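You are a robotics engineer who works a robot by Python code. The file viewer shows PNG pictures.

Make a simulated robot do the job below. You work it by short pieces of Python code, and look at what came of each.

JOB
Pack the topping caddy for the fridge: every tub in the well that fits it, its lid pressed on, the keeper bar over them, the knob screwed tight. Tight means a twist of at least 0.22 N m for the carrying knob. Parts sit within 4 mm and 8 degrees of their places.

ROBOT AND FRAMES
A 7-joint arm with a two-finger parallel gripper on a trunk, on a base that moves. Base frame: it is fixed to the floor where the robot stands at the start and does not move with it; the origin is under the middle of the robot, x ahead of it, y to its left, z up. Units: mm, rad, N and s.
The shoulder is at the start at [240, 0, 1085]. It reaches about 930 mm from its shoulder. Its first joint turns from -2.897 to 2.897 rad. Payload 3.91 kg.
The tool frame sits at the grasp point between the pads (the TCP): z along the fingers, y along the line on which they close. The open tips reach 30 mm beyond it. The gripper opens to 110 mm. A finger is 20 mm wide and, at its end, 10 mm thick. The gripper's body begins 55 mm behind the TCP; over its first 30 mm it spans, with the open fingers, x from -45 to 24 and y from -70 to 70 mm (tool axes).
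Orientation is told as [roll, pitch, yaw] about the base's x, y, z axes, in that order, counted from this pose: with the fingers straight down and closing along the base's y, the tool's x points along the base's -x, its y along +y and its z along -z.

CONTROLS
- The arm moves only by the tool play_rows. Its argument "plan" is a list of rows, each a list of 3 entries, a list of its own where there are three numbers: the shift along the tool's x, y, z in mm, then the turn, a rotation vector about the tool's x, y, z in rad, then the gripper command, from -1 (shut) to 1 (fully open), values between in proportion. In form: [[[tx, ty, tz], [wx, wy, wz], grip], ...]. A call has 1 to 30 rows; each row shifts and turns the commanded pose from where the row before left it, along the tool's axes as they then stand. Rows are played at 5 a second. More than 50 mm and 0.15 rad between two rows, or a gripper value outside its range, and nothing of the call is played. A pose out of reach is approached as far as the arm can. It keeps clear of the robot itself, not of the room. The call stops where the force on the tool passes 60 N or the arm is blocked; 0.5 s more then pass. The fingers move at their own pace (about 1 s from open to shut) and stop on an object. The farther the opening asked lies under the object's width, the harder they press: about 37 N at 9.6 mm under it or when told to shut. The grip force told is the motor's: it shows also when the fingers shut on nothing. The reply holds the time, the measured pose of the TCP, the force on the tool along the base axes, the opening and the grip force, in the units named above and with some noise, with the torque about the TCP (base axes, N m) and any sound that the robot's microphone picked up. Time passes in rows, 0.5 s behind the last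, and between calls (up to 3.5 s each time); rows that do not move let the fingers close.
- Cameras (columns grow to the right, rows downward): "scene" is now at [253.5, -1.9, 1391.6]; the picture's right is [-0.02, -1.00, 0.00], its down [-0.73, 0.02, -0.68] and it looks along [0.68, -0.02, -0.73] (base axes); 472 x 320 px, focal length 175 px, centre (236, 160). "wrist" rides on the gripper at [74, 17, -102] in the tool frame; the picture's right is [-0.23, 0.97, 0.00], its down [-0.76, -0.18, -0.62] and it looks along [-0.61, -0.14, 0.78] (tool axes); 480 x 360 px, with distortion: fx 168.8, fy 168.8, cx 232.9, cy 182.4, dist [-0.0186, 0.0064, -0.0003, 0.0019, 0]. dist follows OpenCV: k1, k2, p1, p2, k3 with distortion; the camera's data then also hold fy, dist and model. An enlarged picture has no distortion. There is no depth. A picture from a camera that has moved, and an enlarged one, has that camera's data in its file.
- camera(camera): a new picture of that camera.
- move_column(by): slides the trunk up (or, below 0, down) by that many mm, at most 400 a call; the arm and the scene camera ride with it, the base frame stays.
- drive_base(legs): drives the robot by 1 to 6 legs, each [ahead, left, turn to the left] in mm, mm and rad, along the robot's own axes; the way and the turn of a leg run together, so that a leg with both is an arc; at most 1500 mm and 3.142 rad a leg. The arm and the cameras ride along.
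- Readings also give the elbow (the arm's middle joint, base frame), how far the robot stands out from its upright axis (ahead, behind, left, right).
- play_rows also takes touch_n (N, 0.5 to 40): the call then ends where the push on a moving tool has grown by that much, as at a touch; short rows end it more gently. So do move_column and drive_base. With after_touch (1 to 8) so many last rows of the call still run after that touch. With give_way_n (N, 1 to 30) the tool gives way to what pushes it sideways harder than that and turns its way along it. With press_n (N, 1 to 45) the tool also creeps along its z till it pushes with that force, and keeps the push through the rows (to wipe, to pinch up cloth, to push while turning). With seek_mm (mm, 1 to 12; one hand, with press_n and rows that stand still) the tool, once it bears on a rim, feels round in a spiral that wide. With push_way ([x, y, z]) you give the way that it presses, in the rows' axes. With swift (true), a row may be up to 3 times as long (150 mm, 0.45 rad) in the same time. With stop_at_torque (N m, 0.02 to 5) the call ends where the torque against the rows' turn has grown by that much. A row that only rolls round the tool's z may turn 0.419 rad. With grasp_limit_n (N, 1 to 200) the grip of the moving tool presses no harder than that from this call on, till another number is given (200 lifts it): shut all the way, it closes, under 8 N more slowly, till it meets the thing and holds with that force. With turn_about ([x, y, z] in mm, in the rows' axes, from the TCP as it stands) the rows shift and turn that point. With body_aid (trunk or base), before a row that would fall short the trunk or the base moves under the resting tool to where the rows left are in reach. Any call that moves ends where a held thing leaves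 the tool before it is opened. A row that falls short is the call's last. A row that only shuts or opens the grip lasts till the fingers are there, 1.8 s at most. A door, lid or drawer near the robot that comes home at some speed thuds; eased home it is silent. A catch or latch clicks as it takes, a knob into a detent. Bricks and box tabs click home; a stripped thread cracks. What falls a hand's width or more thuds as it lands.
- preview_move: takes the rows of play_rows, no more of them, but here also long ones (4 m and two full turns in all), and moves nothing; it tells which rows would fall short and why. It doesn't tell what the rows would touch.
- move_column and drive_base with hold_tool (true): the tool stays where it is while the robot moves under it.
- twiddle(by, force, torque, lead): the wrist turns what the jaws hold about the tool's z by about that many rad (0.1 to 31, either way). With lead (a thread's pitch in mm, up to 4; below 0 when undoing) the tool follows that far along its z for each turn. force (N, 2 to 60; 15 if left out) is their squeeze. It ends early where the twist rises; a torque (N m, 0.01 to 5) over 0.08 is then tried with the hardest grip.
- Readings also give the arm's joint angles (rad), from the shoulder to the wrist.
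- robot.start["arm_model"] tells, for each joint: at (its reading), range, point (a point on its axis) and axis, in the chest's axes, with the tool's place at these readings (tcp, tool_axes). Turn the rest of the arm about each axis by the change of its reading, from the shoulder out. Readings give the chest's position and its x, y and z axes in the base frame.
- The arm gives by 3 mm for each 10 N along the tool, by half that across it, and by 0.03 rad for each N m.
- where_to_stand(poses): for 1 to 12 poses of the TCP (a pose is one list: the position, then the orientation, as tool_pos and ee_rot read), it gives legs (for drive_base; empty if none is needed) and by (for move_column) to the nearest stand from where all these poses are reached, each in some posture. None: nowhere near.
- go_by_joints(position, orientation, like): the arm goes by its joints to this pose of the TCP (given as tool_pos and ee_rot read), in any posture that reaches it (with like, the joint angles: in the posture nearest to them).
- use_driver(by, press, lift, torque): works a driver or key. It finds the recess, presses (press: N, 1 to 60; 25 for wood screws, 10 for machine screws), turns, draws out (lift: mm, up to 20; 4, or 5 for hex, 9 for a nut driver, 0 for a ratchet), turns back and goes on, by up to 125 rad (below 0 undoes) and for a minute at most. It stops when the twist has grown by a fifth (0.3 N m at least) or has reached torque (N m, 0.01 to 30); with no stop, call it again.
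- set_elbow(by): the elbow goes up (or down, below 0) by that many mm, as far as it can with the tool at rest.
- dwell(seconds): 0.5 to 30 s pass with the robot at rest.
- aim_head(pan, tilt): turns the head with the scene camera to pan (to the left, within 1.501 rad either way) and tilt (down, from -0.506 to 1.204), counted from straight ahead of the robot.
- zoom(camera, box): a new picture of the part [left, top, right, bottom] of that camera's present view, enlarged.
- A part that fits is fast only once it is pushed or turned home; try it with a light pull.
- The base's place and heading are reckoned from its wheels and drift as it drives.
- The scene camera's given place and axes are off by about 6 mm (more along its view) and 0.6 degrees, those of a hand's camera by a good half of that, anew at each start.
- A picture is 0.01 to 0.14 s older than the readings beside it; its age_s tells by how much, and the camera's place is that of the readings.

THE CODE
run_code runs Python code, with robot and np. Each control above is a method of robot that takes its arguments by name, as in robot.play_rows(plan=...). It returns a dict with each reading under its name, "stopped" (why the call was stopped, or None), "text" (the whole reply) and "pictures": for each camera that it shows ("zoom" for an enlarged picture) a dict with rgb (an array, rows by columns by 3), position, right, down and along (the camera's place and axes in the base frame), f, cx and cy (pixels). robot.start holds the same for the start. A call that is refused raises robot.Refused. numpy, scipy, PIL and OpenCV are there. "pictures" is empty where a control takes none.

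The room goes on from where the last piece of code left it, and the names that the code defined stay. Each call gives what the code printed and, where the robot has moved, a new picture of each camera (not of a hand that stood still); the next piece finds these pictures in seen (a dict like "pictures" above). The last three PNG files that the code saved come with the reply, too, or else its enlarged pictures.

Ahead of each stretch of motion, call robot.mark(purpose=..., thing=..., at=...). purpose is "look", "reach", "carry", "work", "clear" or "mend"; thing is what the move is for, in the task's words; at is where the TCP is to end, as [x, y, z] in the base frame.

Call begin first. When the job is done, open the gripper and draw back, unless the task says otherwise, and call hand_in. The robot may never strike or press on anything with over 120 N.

Request:
begin()

```text
The code runs in /workdir/runs/start0.
time: 0.0
tool_pos: [509.4, -221.4, 1105.6]
ee_rot: [-0.001, 0.001, -0.002]
ft_force: [0.1, -1.2, -0.6]
ft_torque: [-0.01, 0.03, 0.01]
finger_gap: 109.9
grip_force: 0.0
joint angles: [1.721, 1.693, -0.979, 2.115, 2.014, -1.995, 0.529]
elbow: [216.7, -355.9, 1147.6]
trunk travel left (down, up): [-600.0, 82.0]
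robot x, y, heading: [-0.2, -1.6, 0.001]
stands out: [560.0, 340.0, 340.0, 426.0]
chest position: [139.3, 0.1, 1086.9]
chest axes: [[1.0, 0.0, 0.0], [0.0, 1.0, 0.0], [0.0, 0.0, 1.0]]
head pan, tilt: [-0.023, 0.824]
at 0 s; pictures: scene, wrist
```

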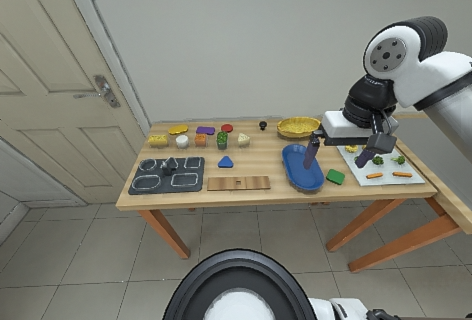

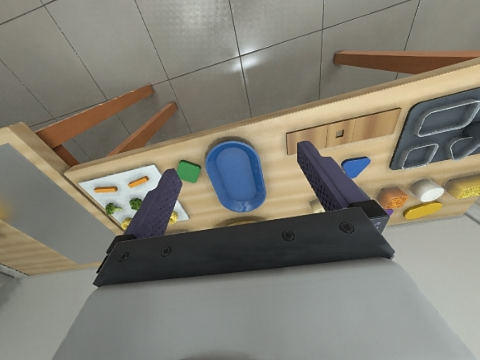

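```python
print(robot.start.keys())
print(robot.start['arm_model'])
p=robot.start['pictures']['scene']
print({k:v for k,v in p.items() if k!='rgb'})
z1=robot.zoom(camera='scene',box=[120,110,280,210])
z2=robot.zoom(camera='scene',box=[120,145,210,205])
z3=robot.zoom(camera='scene',box=[140,110,280,160])
print({k:v for k,v in z1['pictures']['zoom'].items() if k!='rgb'}, z1['pictures']['zoom']['rgb'].shape)
```

```text
dict_keys(['stopped', 'text', 'time', 'tool_pos', 'ee_rot', 'ft_force', 'ft_torque', 'finger_gap', 'grip_force', 'joint angles', 'elbow', 'trunk travel left (down, up)', 'robot x, y, heading', 'stands out', 'chest position', 'chest axes', 'head pan, tilt', 'pictures', 'arm_model'])
{'at': [1.72159, 1.69314, -0.97826, 2.11447, 2.01411, -1.99439, 0.52849], 'range': [[-2.86234, 2.86234], [-1.15192, 2.16421], [-2.56563, 2.56563], [0.03491, 2.56563], [-2.86234, 2.86234], [-2.00713, 2.00713], [-3.00197, 3.00197]], 'point': [[100.0, 0.0, 100.0], [100.0, 0.0, 0.0], [83.9, -106.0, 13.2], [75.6, -355.3, 63.5], [177.0, -333.1, 124.7], [369.9, -220.8, 225.3], [369.9, -220.8, 155.3]], 'axis': [[0.0, 0.0, -1.0], [-0.9887, 0.1502, 0.0], [-0.1491, -0.9813, 0.1221], [-0.5369, 0.184, 0.8233], [0.7878, 0.4586, 0.4112], [0.5031, -0.8642, 0.0001], [0.0002, 0.0, -1.0]], 'slides': [False, False, False, False, False, False, False], 'tcp': [369.9, -220.8, 20.3], 'tool_axes': [[-1.0, 0.0012, -0.0002], [0.0012, 1.0, 0.0], [0.0002, 0.0, -1.0]]}
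{'position': array([ 253.5,   -1.9, 1391.6]), 'right': array([-0.0226, -0.9997,  0.    ]), 'down': array([-0.7341,  0.0166, -0.6789]), 'along': array([ 0.6787, -0.0154, -0.7343]), 'f': 175.4, 'cx': 236.0, 'cy': 160.0, 'age_s': 0.044}
{'position': array([ 253.5,   -1.9, 1391.6]), 'right': array([-0.0226, -0.9997,  0.    ]), 'down': array([-0.7341,  0.0166, -0.6789]), 'along': array([ 0.6787, -0.0154, -0.7343]), 'f': 517.4, 'cx': 342.2, 'cy': 160.0, 'age_s': 0.044} (320, 472, 3)
at 0 s; pictures: 002_zoom.png, 003_zoom.png, 004_zoom.png
```

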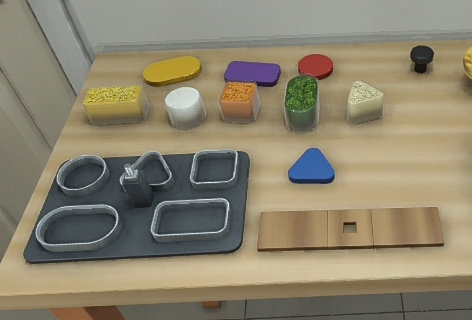

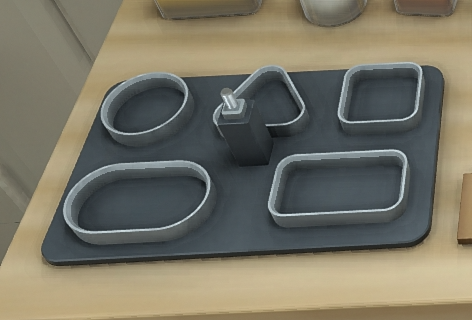

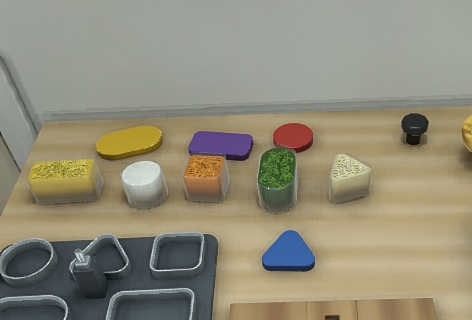

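```python
import cv2, pickle
from PIL import Image
def zoomv(cam,box,name=None,scale=2):
    z=robot.zoom(camera=cam,box=box)['pictures']['zoom']
    if name:
        im=cv2.resize(z['rgb'],None,fx=scale,fy=scale,interpolation=cv2.INTER_CUBIC)
        Image.fromarray(im).save(name)
    return z
def ray(p,u,v):
    d=np.array(p['right'])*(u-p['cx'])/p['f']+np.array(p['down'])*(v-p['cy'])/p.get('fy',p['f'])+np.array(p['along'])
    return d
def hit(p,u,v,z):
    d=ray(p,u,v); o=np.array(p['position']); return o+d*(z-o[2])/d[2]
def proj(p,X):
    X=np.atleast_2d(X)-np.array(p['position'])
    a=X@np.array(p['along'])
    return np.c_[p['cx']+p['f']*(X@np.array(p['right']))/a, p['cy']+p.get('fy',p['f'])*(X@np.array(p['down']))/a]
A=zoomv('scene',[140,120,219,173],'a.png')
B=zoomv('scene',[195,115,274,168],'b.png')
C=zoomv('scene',[275,110,440,215],'c.png')
w=robot.start['pictures']['wrist']
print({k:v for k,v in w.items() if k!='rgb'})
```

```text
{'position': array([ 436.9, -204.6, 1207.6]), 'right': array([2.280e-01, 9.737e-01, 6.000e-04]), 'down': array([ 0.7612, -0.1787,  0.6234]), 'along': array([ 0.6071, -0.1417, -0.7819]), 'f': 168.8, 'cx': 232.9, 'cy': 182.4, 'fy': 168.8, 'dist': array([-0.0186,  0.0064, -0.0003,  0.0019,  0.    ]), 'model': 'radial', 'age_s': 0.036}
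at 0 s; pictures: a.png, b.png, c.png
```

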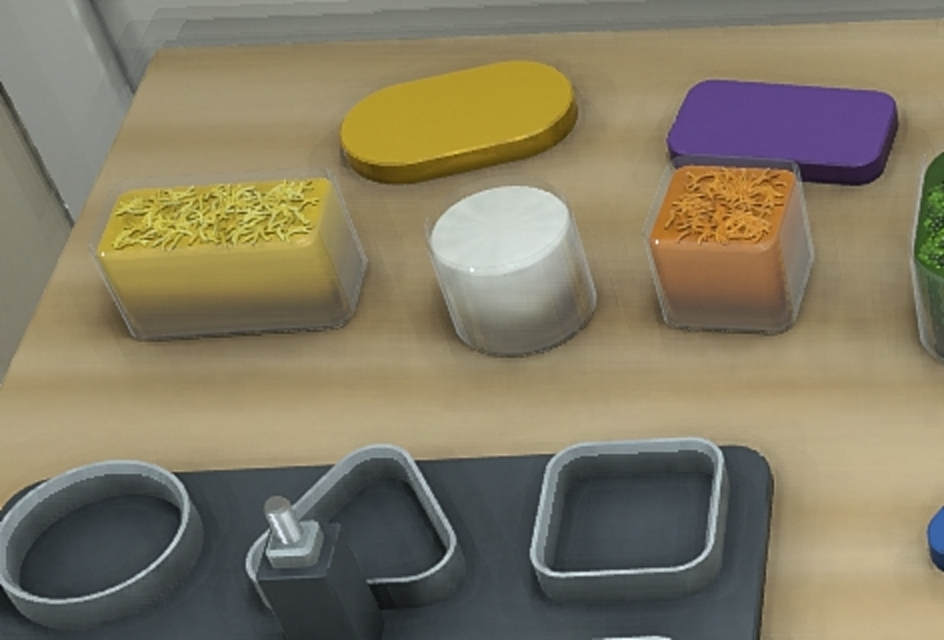

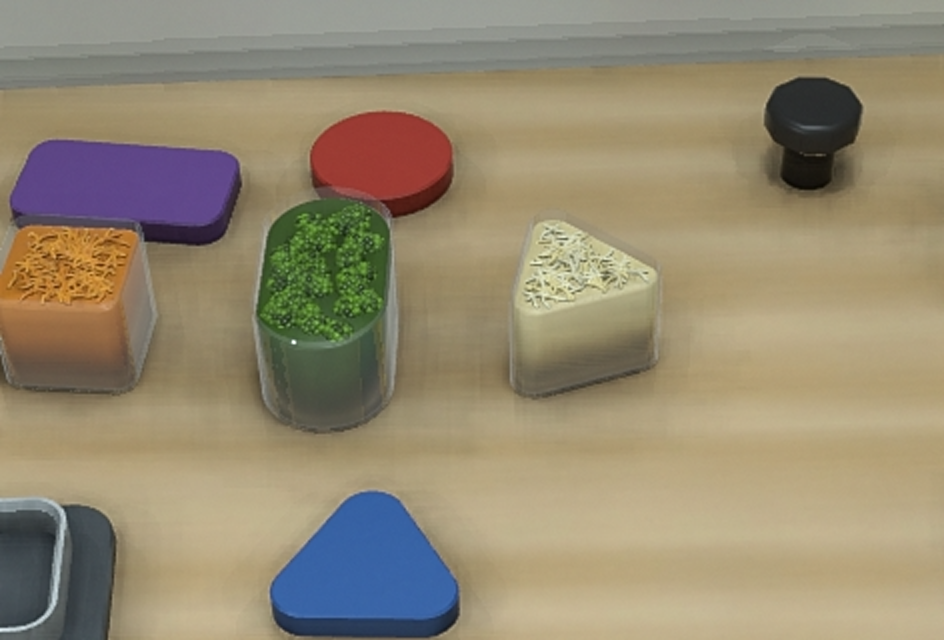

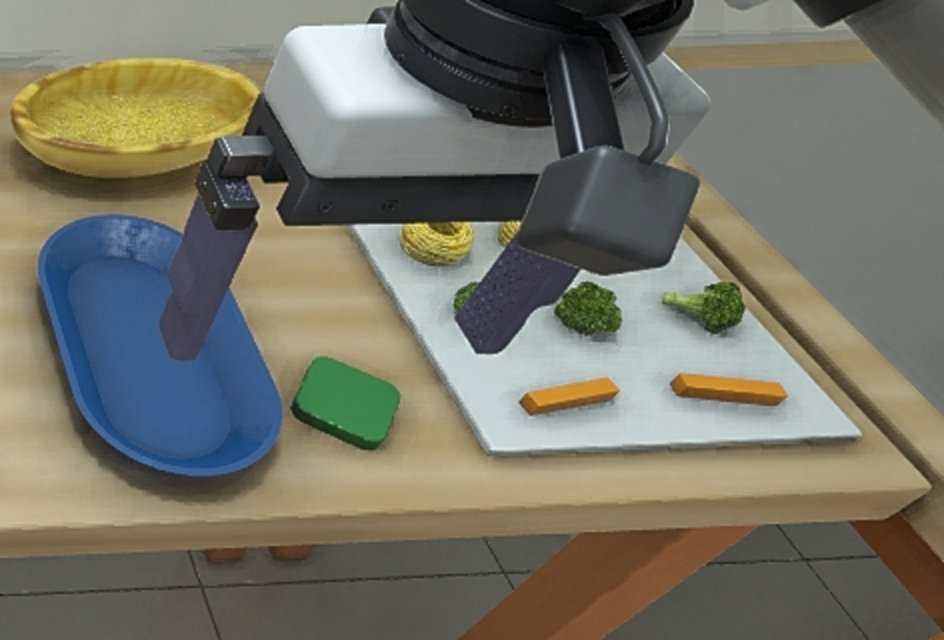

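```python
W1=zoomv('wrist',[280,85,420,190],'a.png')
W2=zoomv('wrist',[360,80,480,230],'b.png')
D=zoomv('scene',[198,152,277,205],'c.png')
for k in (W1,W2,D): print({a:v for a,v in k.items() if a!='rgb'},k['rgb'].shape)
```

```text
{'position': array([ 436.9, -204.6, 1207.6]), 'right': array([2.280e-01, 9.737e-01, 6.000e-04]), 'down': array([ 0.7612, -0.1787,  0.6234]), 'along': array([ 0.6071, -0.1417, -0.7819]), 'f': 571.1, 'cx': -158.4, 'cy': 332.1, 'age_s': 0.036} (358, 480, 3)
{'position': array([ 436.9, -204.6, 1207.6]), 'right': array([2.280e-01, 9.737e-01, 6.000e-04]), 'down': array([ 0.7612, -0.1787,  0.6234]), 'along': array([ 0.6071, -0.1417, -0.7819]), 'f': 399.7, 'cx': -112.2, 'cy': 244.5, 'age_s': 0.036} (358, 480, 3)
{'position': array([ 253.5,   -1.9, 1391.6]), 'right': array([-0.0226, -0.9997,  0.    ]), 'down': array([-0.7341,  0.0166, -0.6789]), 'along': array([ 0.6787, -0.0154, -0.7343]), 'f': 1047.9, 'cx': 227.0, 'cy': 49.5, 'age_s': 0.044} (320, 472, 3)
at 0 s; pictures: a.png, b.png, c.png
```

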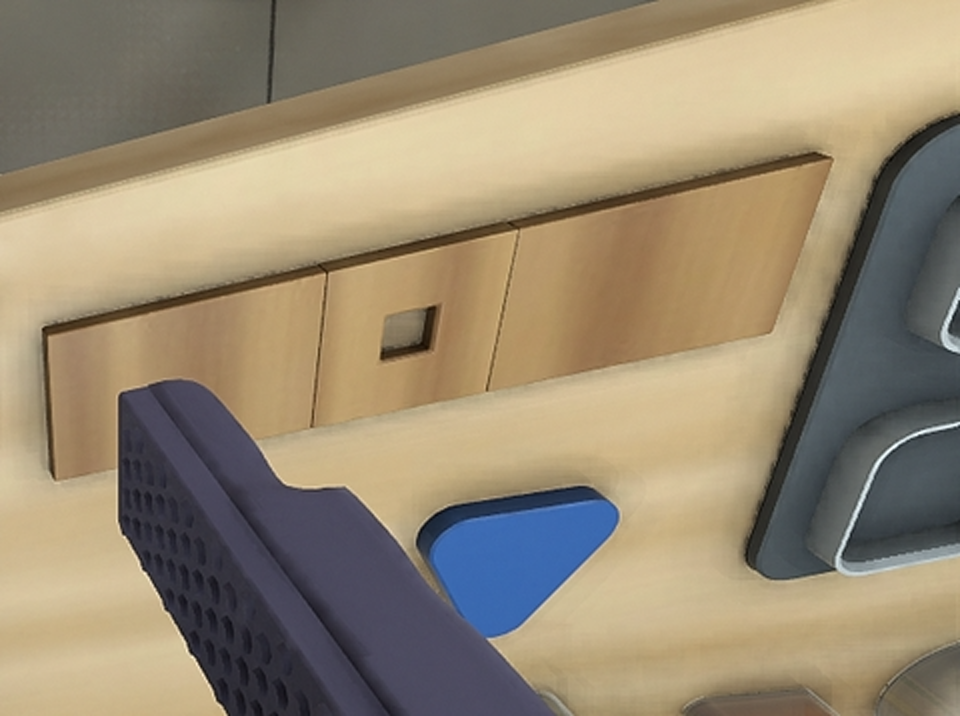

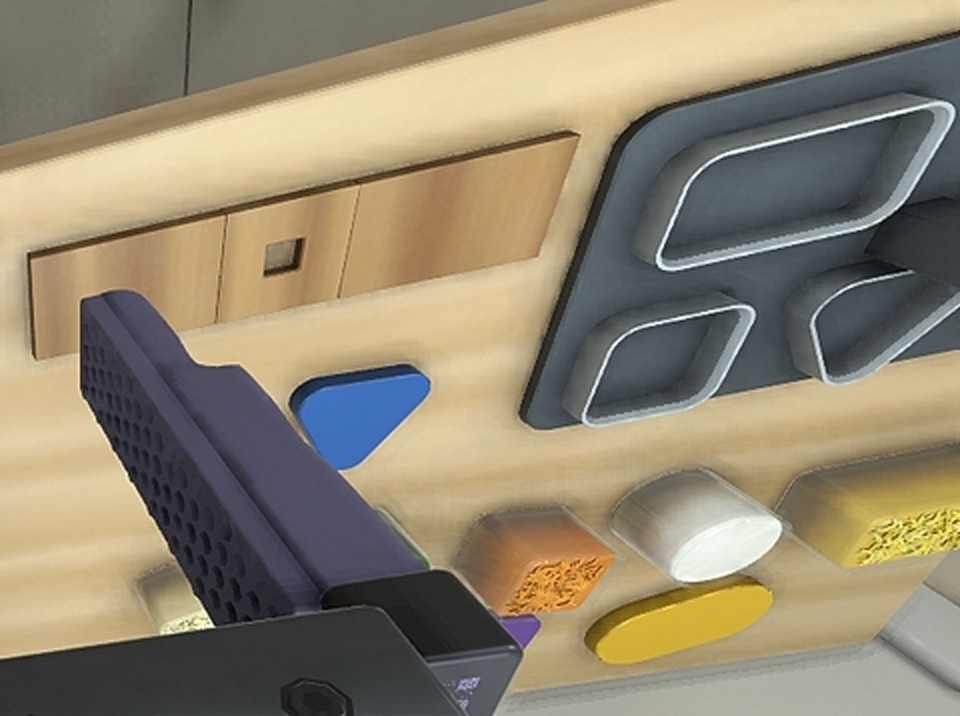

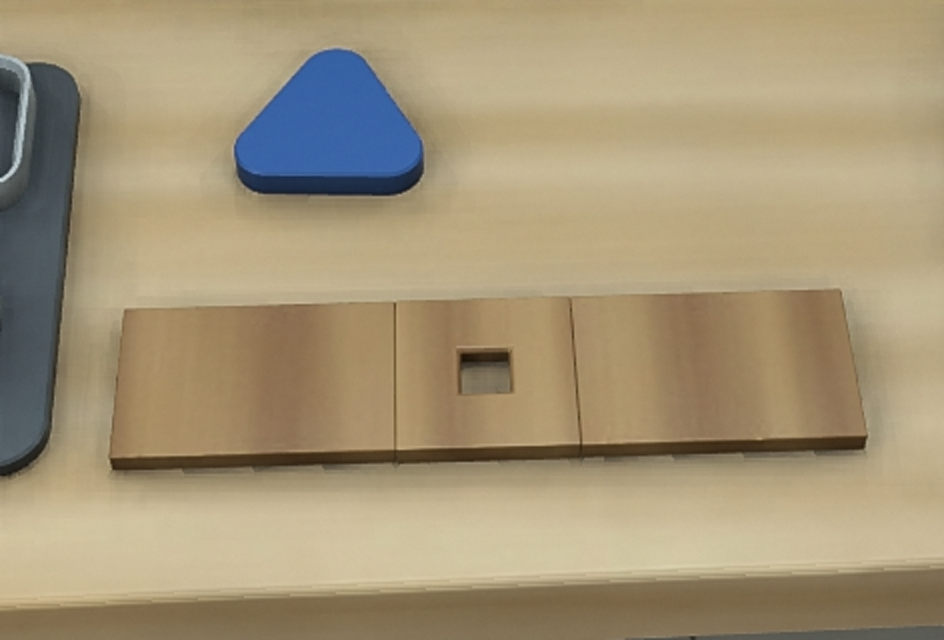

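```python
def s2(u,v,s=2): return ((u+0.5)/s-0.5,(v+0.5)/s-0.5)
def tri(obs):
    Aa=np.zeros((3,3));b=np.zeros(3)
    for p,u,v in obs:
        d=ray(p,u,v);d/=np.linalg.norm(d);M=np.eye(3)-np.outer(d,d);Aa+=M;b+=M@np.array(p['position'])
    X=np.linalg.solve(Aa,b)
    r=[np.round(proj(p,X)[0]-[u,v],1) for p,u,v in obs]
    return X,r
pairs=[((125,309.5),(773,334)),((840,289.5),(56,479)),((867,436),(48,333)),((110,458),(832,158)),((457,348),(435,351)),((513,393),(384,314))]
for a,b in pairs:
    X,r=tri([(D,a[0]/2,a[1]/2),(W1,b[0]/2,b[1]/2)]);print(X.round(1),r)
```

```text
[650.3  91.5 868.3] [array([0.1, 0.1]), array([0.1, 0. ])]
[ 643.1 -128.8  881.4] [array([ 0., -0.]), array([-0., -0.])]
[ 593.  -129.3  878.3] [array([-0.6, -1.5]), array([-0.7, -1.4])]
[598.2  91.9 865.4] [array([ 0. , -0.4]), array([-0.1, -0.4])]
[630.3 -11.4 872.1] [array([0.1, 0.3]), array([0.1, 0.3])]
[614.8 -27.8 870.6] [array([ 0. , -0.1]), array([-0. , -0.1])]
at 0 s; pictures: none, as the robot has not moved
```

```python
S=robot.start['pictures']['scene']
T=866
def h2(p,u,v,z,s=2): return hit(p,u/s,v/s,z).round(1)
print('rect tub bottom front',h2(A,133,338,T),h2(A,345,328,T),h2(A,368,265,T))
print('round tub',h2(A,515,355,T),h2(A,597,297,T))
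print('sq tub',h2(A,665,326,T),h2(A,785,332,T),h2(A,815,258,T))
print('oval tub',h2(B,325,432,T))
print('tri tub',h2(B,515,392,T),h2(B,660,360,T))
print('yellow',h2(A,458,113,T+12),'purple',h2(A,785,124,T+12),'red',h2(B,381,156,T+12),'blue',h2(B,365,565,T+12),'green',h2(C,347,397,T+12))
print('knob',h2(B,806,175,T))
for n,(u,v) in dict(rnd=(95,532),tri=(360,530),sq=(630,507)).items(): print(n,h2(A,u,v,T+25))
Z2=z2['pictures']['zoom']
for n,(u,v) in dict(oval=(137,196),rect=(340,183),c1=(42,262),c2=(428,240),c3=(443,68),c4=(105,82)).items(): print(n,h2(Z2,u,v,T+(25 if len(n)>2 else 6),1))
print('post base',h2(Z2,252,165,T+6,1))
print('table edge',h2(D,470,583,T), h2(S,116,205,T,1), h2(S,438,190,T,1), h2(S,153,123,T,1))
for z in (50,55,60): print(z,h2(A,97,255,T+z),h2(A,325,245,T+z))
```

```text
rect tub bottom front [818.8 355.1 866. ] [822.5 279.1 866. ] [857.2 278.7 866. ]
round tub [806.7 214.3 866. ] [837.3 189.5 866. ]
sq tub [820.9 162.1 866. ] [816.7 117.8 866. ] [857.4 110.3 866. ]
oval tub [793.9  45.1 866. ]
tri tub [813.3 -23.7 866. ] [829.4 -78.1 866. ]
yellow [934.3 257.4 878. ] purple [924.3 126.4 878. ] red [939.9  26.4 878. ] blue [718.4  28.8 878. ] green [ 639.9 -377.3  878. ]
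knob [ 939.4 -146.2  866. ]
rnd [701.8 322.8 891. ]
tri [700.8 238.7 891. ]
sq [708.7 154.2 891. ]
oval [619.5 303.1 891. ]
rect [627.2 170.1 891. ]
c1 [581.9 359.5 872. ]
c2 [593.1 110.1 872. ]
c3 [750.8 115.8 872. ]
c4 [741.8 374.1 872. ]
post base [658.6 241.9 872. ]
table edge [553.7 -13.2 866. ] [546.1 387.4 866. ] [ 579.3 -721.2  866. ] [1004.2  401.9  866. ]
50 [807.1 346.2 916. ] [810.6 269.2 916. ]
55 [801.3 342.5 921. ] [804.7 266.4 921. ]
60 [795.4 338.9 926. ] [798.8 263.5 926. ]
at 0 s; pictures: none, as the robot has not moved
```

```python
poses=[[934,257,897,0,0,0],[838,315,925,0,0,0],[939,-146,905,0,0,0],[640,-377,897,0,0,0],[627,170,930,0,0,1.57],[620,-20,897,0,0,1.57],[620,303,930,0,0,1.57],[665,238,990,0,0,0]]
r=robot.where_to_stand(poses=poses);print(r['text'])
r=robot.camera(camera='wrist');print(r.keys());print(r['text'])
F1=zoomv('wrist',[270,125,350,185],'a.png')
F2=zoomv('wrist',[120,155,200,215],'b.png')
F3=zoomv('wrist',[80,120,420,320],'c.png')
for i in range(4):
    r=robot.camera(camera='wrist');p=r['pictures']['wrist'];print(p['position'],p['right'],p['along'],r.get('tool_pos'),r.get('ee_rot'))
```

```text
legs: [[150.0, 75.0, 0.0]]
by: -100.0
dict_keys(['stopped', 'text', 'taken', 'pictures'])
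taken
[ 436.9 -204.6 1207.6] [2.280e-01 9.737e-01 6.000e-04] [ 0.6071 -0.1417 -0.7819] None None
[ 436.9 -204.6 1207.6] [2.280e-01 9.737e-01 6.000e-04] [ 0.6071 -0.1417 -0.7819] None None
[ 436.9 -204.6 1207.6] [2.280e-01 9.737e-01 6.000e-04] [ 0.6071 -0.1417 -0.7819] None None
[ 436.9 -204.6 1207.6] [2.280e-01 9.737e-01 6.000e-04] [ 0.6071 -0.1417 -0.7819] None None
at 0 s; pictures: scene, wrist, a.png, b.png, c.png
```

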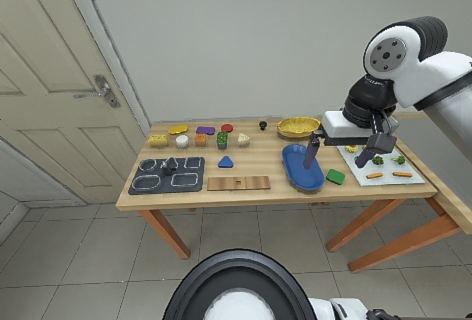

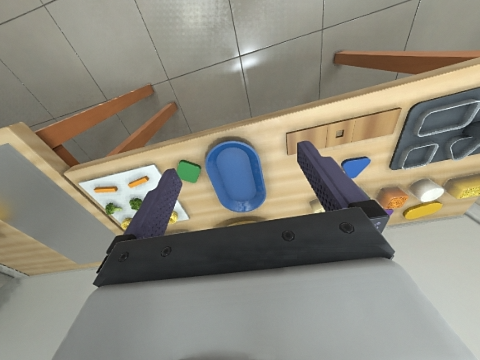

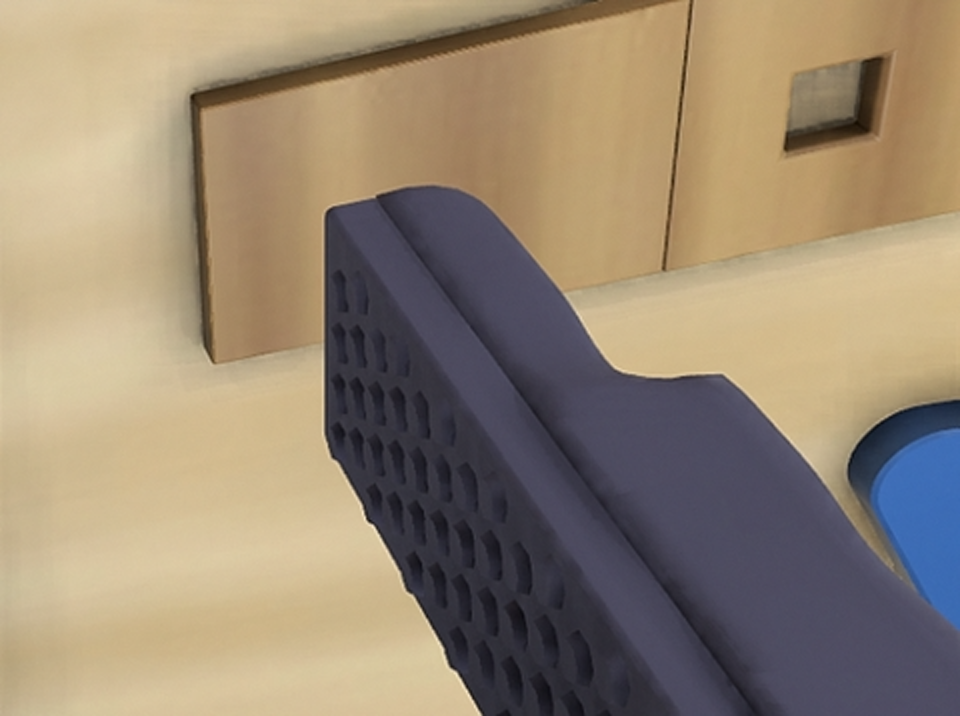

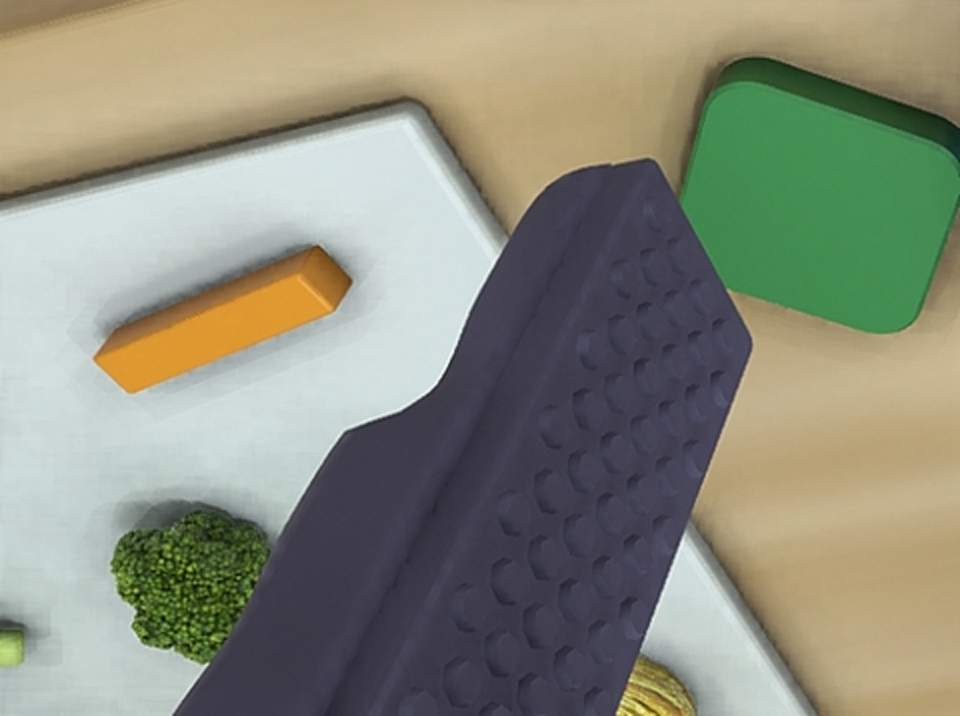

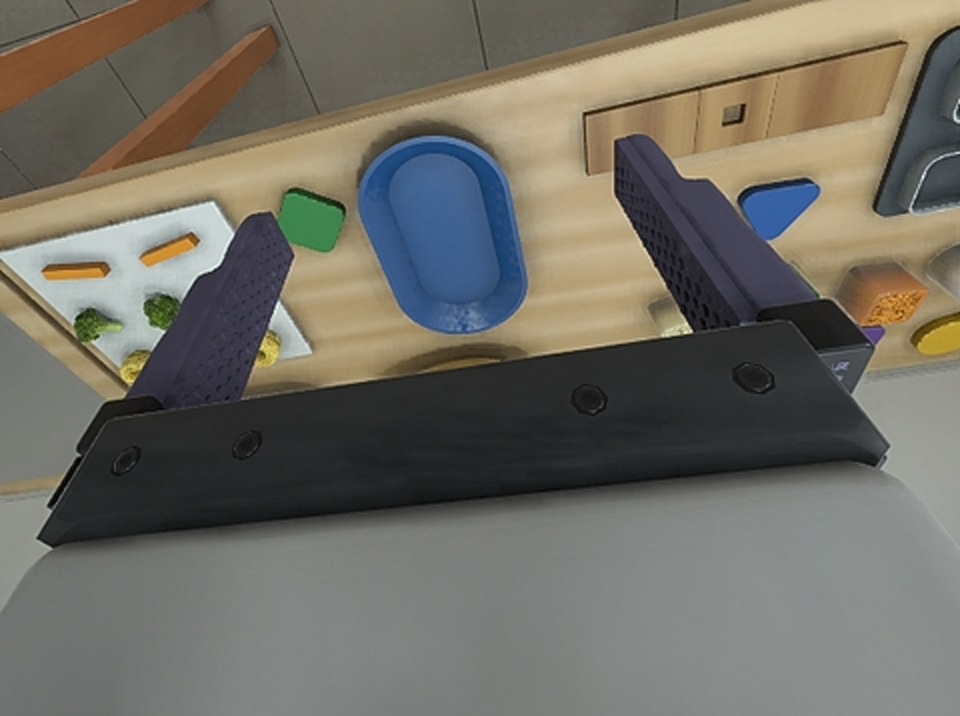

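```python
from scipy.spatial.transform import Rotation as Rot
R0=np.diag([-1.,1,-1])
def Rrpy(rpy): return Rot.from_euler('xyz',rpy).as_matrix()@R0
am=robot.start['arm_model']
Rt0=np.array(am['tool_axes']).T
Rc_w=np.c_[w['right'],w['down'],w['along']]
Rtc=Rt0.T@Rc_w
print(Rtc.T.round(4))
ptc=np.array([74.,17,-102])
def camray(p,u,v): return np.array([(u-p['cx'])/p['f'],(v-p['cy'])/p['f'],1.])
for p,u,v in [(F1,327,209),(F1,326,452),(F2,655,157),(F2,753,345)]:
    d=Rtc@camray(p,u/2,v/2); print((ptc+d*(132)/d[2]).round(1))
print(np.array(robot.start['chest position'])+am['tcp']+Rt0@ptc, w['position'])
```

```text
[[-2.268e-01  9.740e-01 -6.000e-04]
 [-7.615e-01 -1.778e-01 -6.232e-01]
 [-6.071e-01 -1.410e-01  7.820e-01]]
[ 1.2 55.8 30. ]
[-19.5  55.8  30. ]
[  0.8 -56.4  30. ]
[-18.8 -56.7  30. ]
[ 435.2    -203.6112 1209.1852] [ 436.9 -204.6 1207.6]
at 0 s; pictures: none, as the robot has not moved
```

```python
from scipy.optimize import least_squares
q0=np.array(am['at']);RNG=np.array(am['range']);PT=np.array(am['point']);AX=np.array(am['axis']);AX/=np.linalg.norm(AX,axis=1)[:,None]
U,_,Vt=np.linalg.svd(Rt0);Rt0=U@Vt
def fk(q,chest=np.zeros(3)):
    R=np.eye(3);t=np.zeros(3);el=None
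    for i in range(7):
        if i==3: el=R@PT[3]+t
        Ri=Rot.from_rotvec(AX[i]*(q[i]-q0[i])).as_matrix()
        t=R@(PT[i]-Ri@PT[i])+t;R=R@Ri
    return R@np.array(am['tcp'])+t+chest,R@Rt0,el+chest
def ik(pos,yaw,chest,qi=None):
    Rd=Rrpy([0,0,yaw]);mid=RNG.mean(1);half=(RNG[:,1]-RNG[:,0])/2
    def f(q):
        p,R,_=fk(q,chest)
        return np.r_[(p-pos),300*Rot.from_matrix(R@Rd.T).as_rotvec(),0.3*((q-mid)/half)**3]
    r=least_squares(f,q0 if qi is None else qi,bounds=(RNG[:,0]-1e-3,RNG[:,1]+1e-3))
    return r.x,np.linalg.norm(r.fun[:6])
tests=[([934,257,897],1.7),([838,315,925],1.57),([838,315,925],-1.57),([939,-146,905],0),([640,-377,897],-0.5),([627,170,930],1.57),([627,170,1000],1.57),([620,-20,897],1.57),([620,-20,897],-1.57),([620,303,930],1.57),([665,238,1020],0),([780,200,1060],0)]
for st in [(100,90,0),(130,90,0),(130,90,-80)]:
    ch=np.array([140+st[0],st[1],1086+st[2]]);print(st)
    for p,y in tests:
        q,e=ik(np.array(p,float),y,ch);print(p,y,q.round(2),round(e,1),fk(q,ch)[2].round())
```

```text
(100, 90, 0)
[934, 257, 897] 1.7 [ 0.37  1.61 -1.58  1.29  1.61 -1.58 -0.78] 0.0 [ 688.   -8. 1099.]
[838, 315, 925] 1.57 [ 0.39  1.67 -1.55  1.62  1.67 -1.59 -0.34] 0.0 [ 685.  -13. 1121.]
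[838, 315, 925] -1.57 [ 0.39  1.69 -1.57  1.62  1.69 -1.56  2.8 ] 0.0 [ 684.  -12. 1129.]
[939, -146, 905] 0 [ 0.95  1.61 -1.56  1.14  1.6  -1.6   0.19] 0.0 [ 579. -181. 1100.]
[640, -377, 897] -0.5 [ 1.79  1.63 -1.58  1.59  1.63 -1.56  0.29] 0.0 [ 295. -268. 1105.]
[627, 170, 930] 1.57 [ 0.98  1.7  -1.44  2.48  1.75 -1.55 -0.07] 0.0 [ 567. -187. 1137.]
[627, 170, 1000] 1.57 [ 0.98  1.77 -1.24  2.42  1.95 -1.64 -0.09] 0.0 [ 562. -184. 1168.]
[620, -20, 897] 1.57 [ 1.62  1.67 -1.55  2.48  1.65 -1.51 -0.71] 0.0 [ 359. -270. 1121.]
[620, -20, 897] -1.57 [ 1.62  1.68 -1.55  2.48  1.65 -1.5   2.43] 0.0 [ 359. -269. 1125.]
[620, 303, 930] 1.57 [ 0.52  1.7  -1.47  2.31  1.73 -1.56  0.23] 0.0 [ 668.  -56. 1135.]
[665, 238, 1020] 0 [ 0.73  1.79 -1.26  2.22  1.94 -1.67  1.54] 0.0 [ 622. -118. 1176.]
[780, 200, 1060] 0 [ 0.73  1.84 -1.3   1.86  1.91 -1.75  1.19] 0.0 [ 619. -115. 1191.]
(130, 90, 0)
[934, 257, 897] 1.7 [ 0.43  1.62 -1.58  1.44  1.62 -1.57 -0.69] 0.0 [ 712.  -28. 1102.]
[838, 315, 925] 1.57 [ 0.42  1.67 -1.55  1.73  1.67 -1.58 -0.26] 0.0 [ 711.  -24. 1123.]
[838, 315, 925] -1.57 [ 0.42  1.7  -1.57  1.73  1.7  -1.55  2.88] 0.0 [ 710.  -23. 1134.]
[939, -146, 905] 0 [ 1.04  1.62 -1.57  1.3   1.62 -1.58  0.26] 0.0 [ 582. -203. 1103.]
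[640, -377, 897] -0.5 [ 1.87  1.63 -1.59  1.65  1.63 -1.55  0.28] 0.0 [ 297. -264. 1107.]
[627, 170, 930] 1.57 [ 1.    1.7  -1.42  2.56  1.77 -1.54  0.  ] 0.0 [ 593. -190. 1138.]
[627, 170, 1000] 1.57 [ 1.    1.77 -1.19  2.5   1.99 -1.63 -0.02] 0.0 [ 587. -188. 1168.]
[620, -20, 897] 1.57 [ 1.7   1.67 -1.54  2.56  1.65 -1.51 -0.71] 0.0 [ 359. -270. 1122.]
[620, -20, 897] -1.57 [ 1.7   1.68 -1.54  2.56  1.65 -1.5   2.43] 0.0 [ 359. -269. 1126.]
[620, 303, 930] 1.57 [ 0.5   1.7  -1.46  2.38  1.74 -1.55  0.32] 0.0 [ 700.  -50. 1136.]
[665, 238, 1020] 0 [ 0.74  1.79 -1.23  2.3   1.97 -1.67  1.62] 0.0 [ 650. -120. 1177.]
[780, 200, 1060] 0 [ 0.77  1.84 -1.26  1.96  1.94 -1.74  1.26] 0.0 [ 641. -126. 1191.]
(130, 90, -80)
[934, 257, 897] 1.7 [ 0.42  1.73 -1.5   1.4   1.71 -1.66 -0.71] 0.0 [ 709.  -23. 1064.]
[838, 315, 925] 1.57 [ 0.41  1.77 -1.43  1.68  1.79 -1.68 -0.28] 0.0 [ 707.  -19. 1082.]
[838, 315, 925] -1.57 [ 0.42  1.82 -1.47  1.68  1.83 -1.64  2.85] 0.0 [ 703.  -19. 1097.]
[939, -146, 905] 0 [ 1.03  1.73 -1.5   1.25  1.7  -1.68  0.24] 0.0 [ 584. -196. 1065.]
[640, -377, 897] -0.5 [ 1.87  1.73 -1.48  1.62  1.74 -1.65  0.26] 0.0 [ 300. -260. 1067.]
[627, 170, 930] 1.57 [ 1.    1.78 -1.16  2.49  2.02 -1.65 -0.02] 0.0 [ 586. -187. 1093.]
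[627, 170, 1000] 1.57 [ 0.99  1.85 -0.99  2.37  2.19 -1.75 -0.05] 0.0 [ 582. -179. 1122.]
[620, -20, 897] 1.57 [ 1.71  1.74 -1.27  2.51  1.91 -1.61 -0.73] 0.0 [ 355. -265. 1076.]
[620, -20, 897] -1.57 [ 1.72  1.77 -1.28  2.51  1.93 -1.58  2.39] 0.0 [ 351. -262. 1088.]
[620, 303, 930] 1.57 [ 0.5   1.78 -1.25  2.32  1.94 -1.66  0.3 ] 0.0 [ 693.  -49. 1092.]
[665, 238, 1020] 0 [ 0.73  1.88 -1.06  2.18  2.13 -1.78  1.59] 0.0 [ 643. -111. 1132.]
[780, 200, 1060] 0 [ 0.74  1.93 -1.15  1.82  2.05 -1.86  1.23] 0.0 [ 636. -110. 1147.]
at 0 s; pictures: none, as the robot has not moved
```

```python
robot.mark(purpose='reach',thing='tubs and caddy',at=[609,-131,1106])
r=robot.drive_base(legs=[[100,90,0]])
print(r['text'])
last=r
for k,p in r['pictures'].items(): print(k,{a:v for a,v in p.items() if a!='rgb'})
```

```text
time: 1.7
tool_pos: [610.1, -131.0, 1104.7]
ee_rot: [-0.001, 0.001, -0.002]
ft_force: [0.8, 1.0, 0.0]
ft_torque: [-0.03, -0.02, 0.0]
finger_gap: 109.9
grip_force: 0.1
joint angles: [1.721, 1.693, -0.979, 2.114, 2.014, -1.995, 0.529]
elbow: [312.8, -265.4, 1148.3]
trunk travel left (down, up): [-600.0, 82.0]
robot x, y, heading: [96.0, 89.6, -0.005]
stands out: [560.0, 340.0, 340.0, 426.0]
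chest position: [240.2, 90.1, 1084.8]
chest axes: [[1.0, 0.0004, -0.0004], [-0.0004, 1.0, -0.0001], [0.0004, 0.0001, 1.0]]
head pan, tilt: [-0.023, 0.824]
at 2 s; pictures: scene, wrist
```

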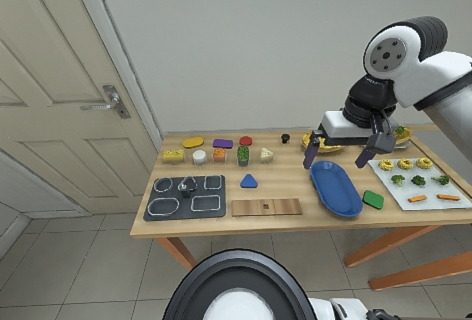

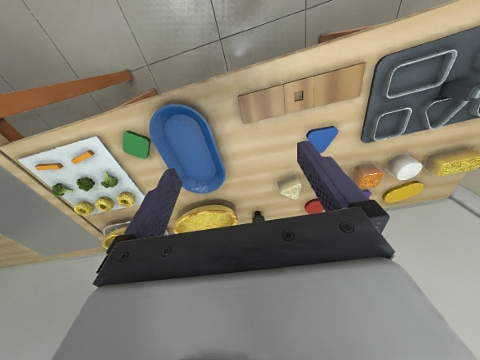

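```python
import time
def mosaic(cam,box,k=5):
    """stitch enlarged pictures into one pinhole picture"""
    W,H=(472,320) if cam=='scene' else (480,360)
    bw,bh=W/k,H/k
    nx=max(1,int(np.ceil((box[2]-box[0]-0.1*bw)/(bw*0.9))));ny=max(1,int(np.ceil((box[3]-box[1]-0.1*bh)/(bh*0.9))))
    xs=np.linspace(box[0],box[2]-bw,nx) if nx>1 else [np.clip((box[0]+box[2]-bw)/2,0,W-bw)]
    ys=np.linspace(box[1],box[3]-bh,ny) if ny>1 else [np.clip((box[1]+box[3]-bh)/2,0,H-bh)]
    zs=[robot.zoom(camera=cam,box=[int(round(x)),int(round(y)),int(round(x))+int(bw),int(round(y))+int(bh)])['pictures']['zoom'] for y in ys for x in xs]
    f=zs[0]['f']
    x0=min(-z['cx']/z['f'] for z in zs);x1=max((z['rgb'].shape[1]-z['cx'])/z['f'] for z in zs)
    y0=min(-z['cy']/z['f'] for z in zs);y1=max((z['rgb'].shape[0]-z['cy'])/z['f'] for z in zs)
    cx,cy=-x0*f,-y0*f;Wm,Hm=int((x1-x0)*f),int((y1-y0)*f)
    acc=np.zeros((Hm,Wm,3),np.float32);ws=np.zeros((Hm,Wm),np.float32)
    for z in zs:
        s=f/z['f'];h_,w_=z['rgb'].shape[:2]
        M=np.array([[s,0,cx-s*z['cx']+0.5*s-0.5],[0,s,cy-s*z['cy']+0.5*s-0.5]])
        wt=np.outer(np.minimum(np.arange(h_),np.arange(h_)[::-1]).clip(0,15)+0.01,np.minimum(np.arange(w_),np.arange(w_)[::-1]).clip(0,15)+0.01).astype(np.float32)
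        wi=cv2.warpAffine(wt,M,(Wm,Hm));acc+=cv2.warpAffine(z['rgb'].astype(np.float32),M,(Wm,Hm),flags=cv2.INTER_CUBIC,borderMode=cv2.BORDER_REPLICATE)*wi[...,None];ws+=wi
    out={k_:zs[0][k_] for k_ in('position','right','down','along')}
    out.update(f=f,cx=cx,cy=cy,rgb=(acc/np.maximum(ws,1e-6)[...,None]).clip(0,255).astype(np.uint8),cam=cam)
    return out
V={}
t=time.time()
V['s1']=mosaic('scene',[135,125,400,230],6)
print(time.time()-t)
V['w1']=mosaic('wrist',[110,20,480,235],4)
print(time.time()-t)
V['w1']['r']={k:v for k,v in last.items() if k!='pictures'}
Image.fromarray(V['s1']['rgb']).save('a.png');Image.fromarray(V['w1']['rgb']).save('b.png')
for k in V: print({a:v for a,v in V[k].items() if a not in('rgb','r')},V[k]['rgb'].shape)
```

```text
10.31306767463684
20.95923662185669
{'position': array([ 353.4,   88.4, 1391.5]), 'right': array([-2.220e-02, -9.998e-01,  1.000e-04]), 'down': array([-0.7344,  0.0163, -0.6785]), 'along': array([ 0.6784, -0.0152, -0.7346]), 'f': 1059.0, 'cx': 610.3, 'cy': 211.3, 'cam': 'scene'} (633, 1595, 3)
{'position': array([ 536.5, -113. , 1206.6]), 'right': array([2.289e-01, 9.734e-01, 5.000e-04]), 'down': array([ 0.7613, -0.1793,  0.6232]), 'along': array([ 0.6067, -0.1422, -0.7821]), 'f': 655.7, 'cx': 489.20000000000005, 'cy': 640.3, 'cam': 'wrist'} (846, 1455, 3)
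at 2 s; pictures: a.png, b.png
```

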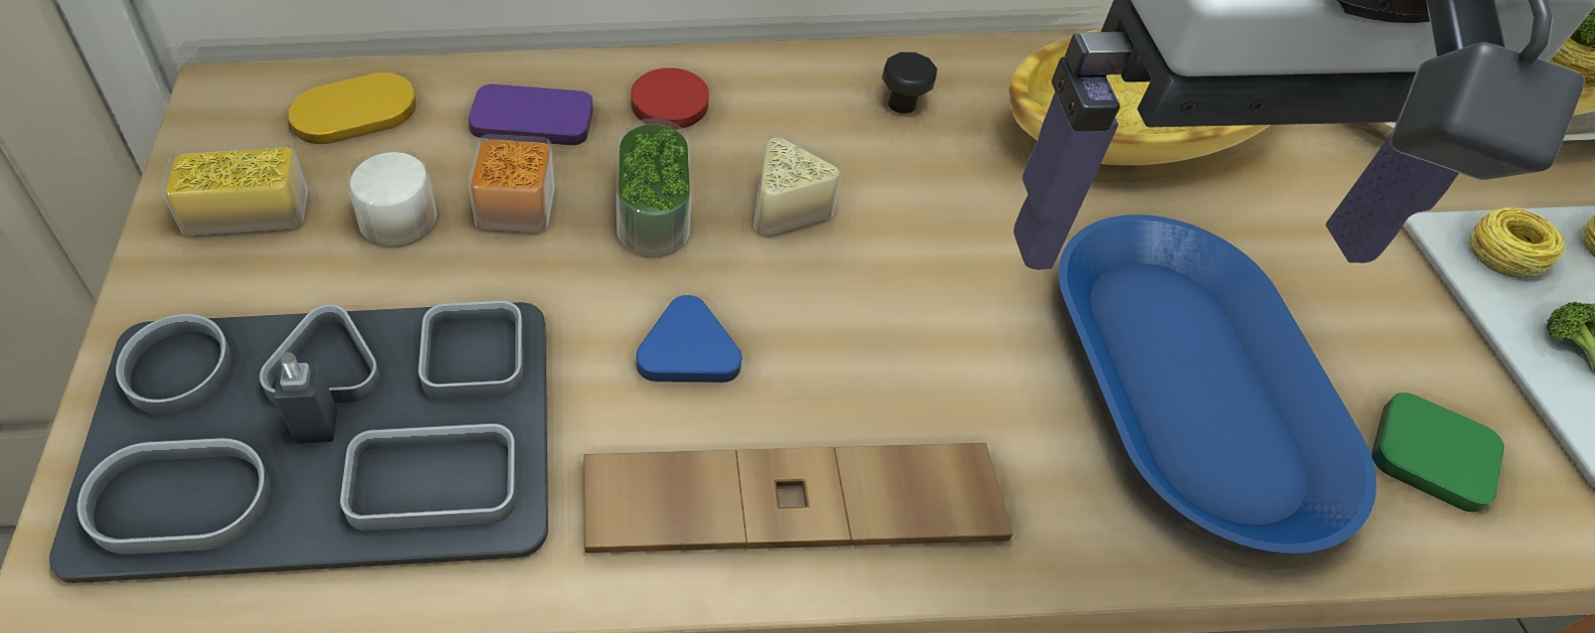

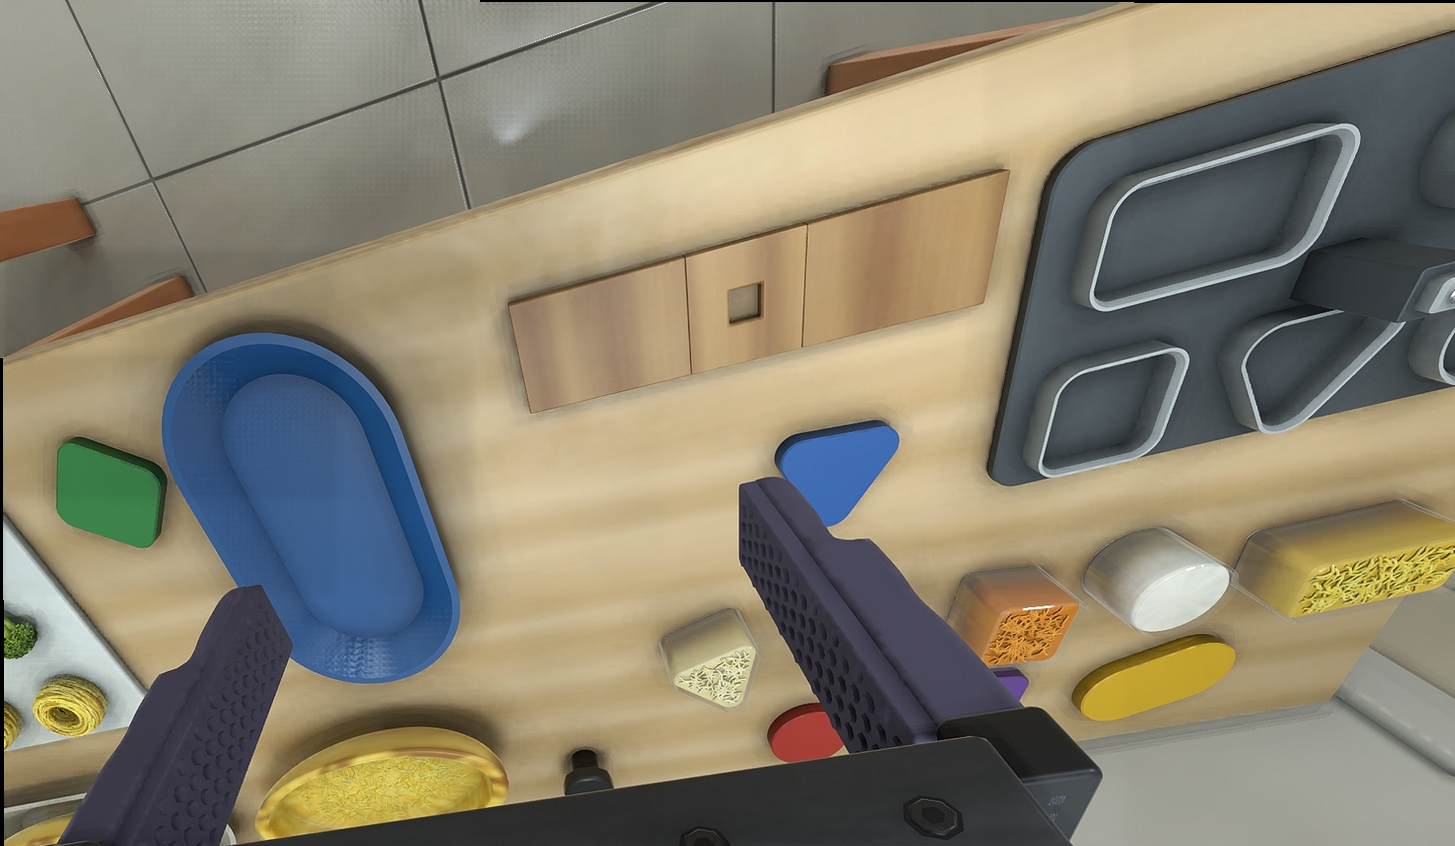

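```python
def ortho(p,xr,yr,z,res=0.25,grid=10,lab=True):
    # picture up = +x, left = +y
    xs=np.arange(xr[1],xr[0],-res)-res/2;ys=np.arange(yr[1],yr[0],-res)-res/2
    Xg,Yg=np.meshgrid(xs,ys,indexing='ij')
    uv=proj(p,np.c_[Xg.ravel(),Yg.ravel(),np.full(Xg.size,z)]).astype(np.float32)-0.5
    im=cv2.remap(p['rgb'],uv[:,0].reshape(Xg.shape),uv[:,1].reshape(Xg.shape),cv2.INTER_CUBIC)
    if grid:
        ov=im.copy()
        for x in np.arange(np.ceil(xr[0]/grid)*grid,xr[1],grid):
            v=int((xr[1]-x)/res);cv2.line(ov,(0,v),(im.shape[1],v),(255,255,0),1)
            if lab: cv2.putText(im,'%d'%x,(0,v),0,0.4,(255,0,0),1);cv2.putText(ov,'%d'%x,(0,v),0,0.4,(255,0,0),1)
        for y in np.arange(np.ceil(yr[0]/grid)*grid,yr[1],grid):
            u=int((yr[1]-y)/res);cv2.line(ov,(u,0),(u,im.shape[0]),(255,255,0),1)
            if lab: cv2.putText(im,'%d'%y,(u,10),0,0.4,(255,0,0),1);cv2.putText(ov,'%d'%y,(u,10),0,0.4,(255,0,0),1)
        im=cv2.addWeighted(im,0.75,ov,0.25,0)
    return im
def sv(im,n): Image.fromarray(im).save(n)
sv(ortho(V['s1'],(570,770),(90,390),890,0.25,20),'a.png')
sv(ortho(V['s1'],(570,990),(-200,390),878,0.5,20),'b.png')
sv(ortho(V['s1'],(780,900),(-100,390),918,0.33,20),'c.png')
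```

```text
at 2 s; pictures: a.png, b.png, c.png
```

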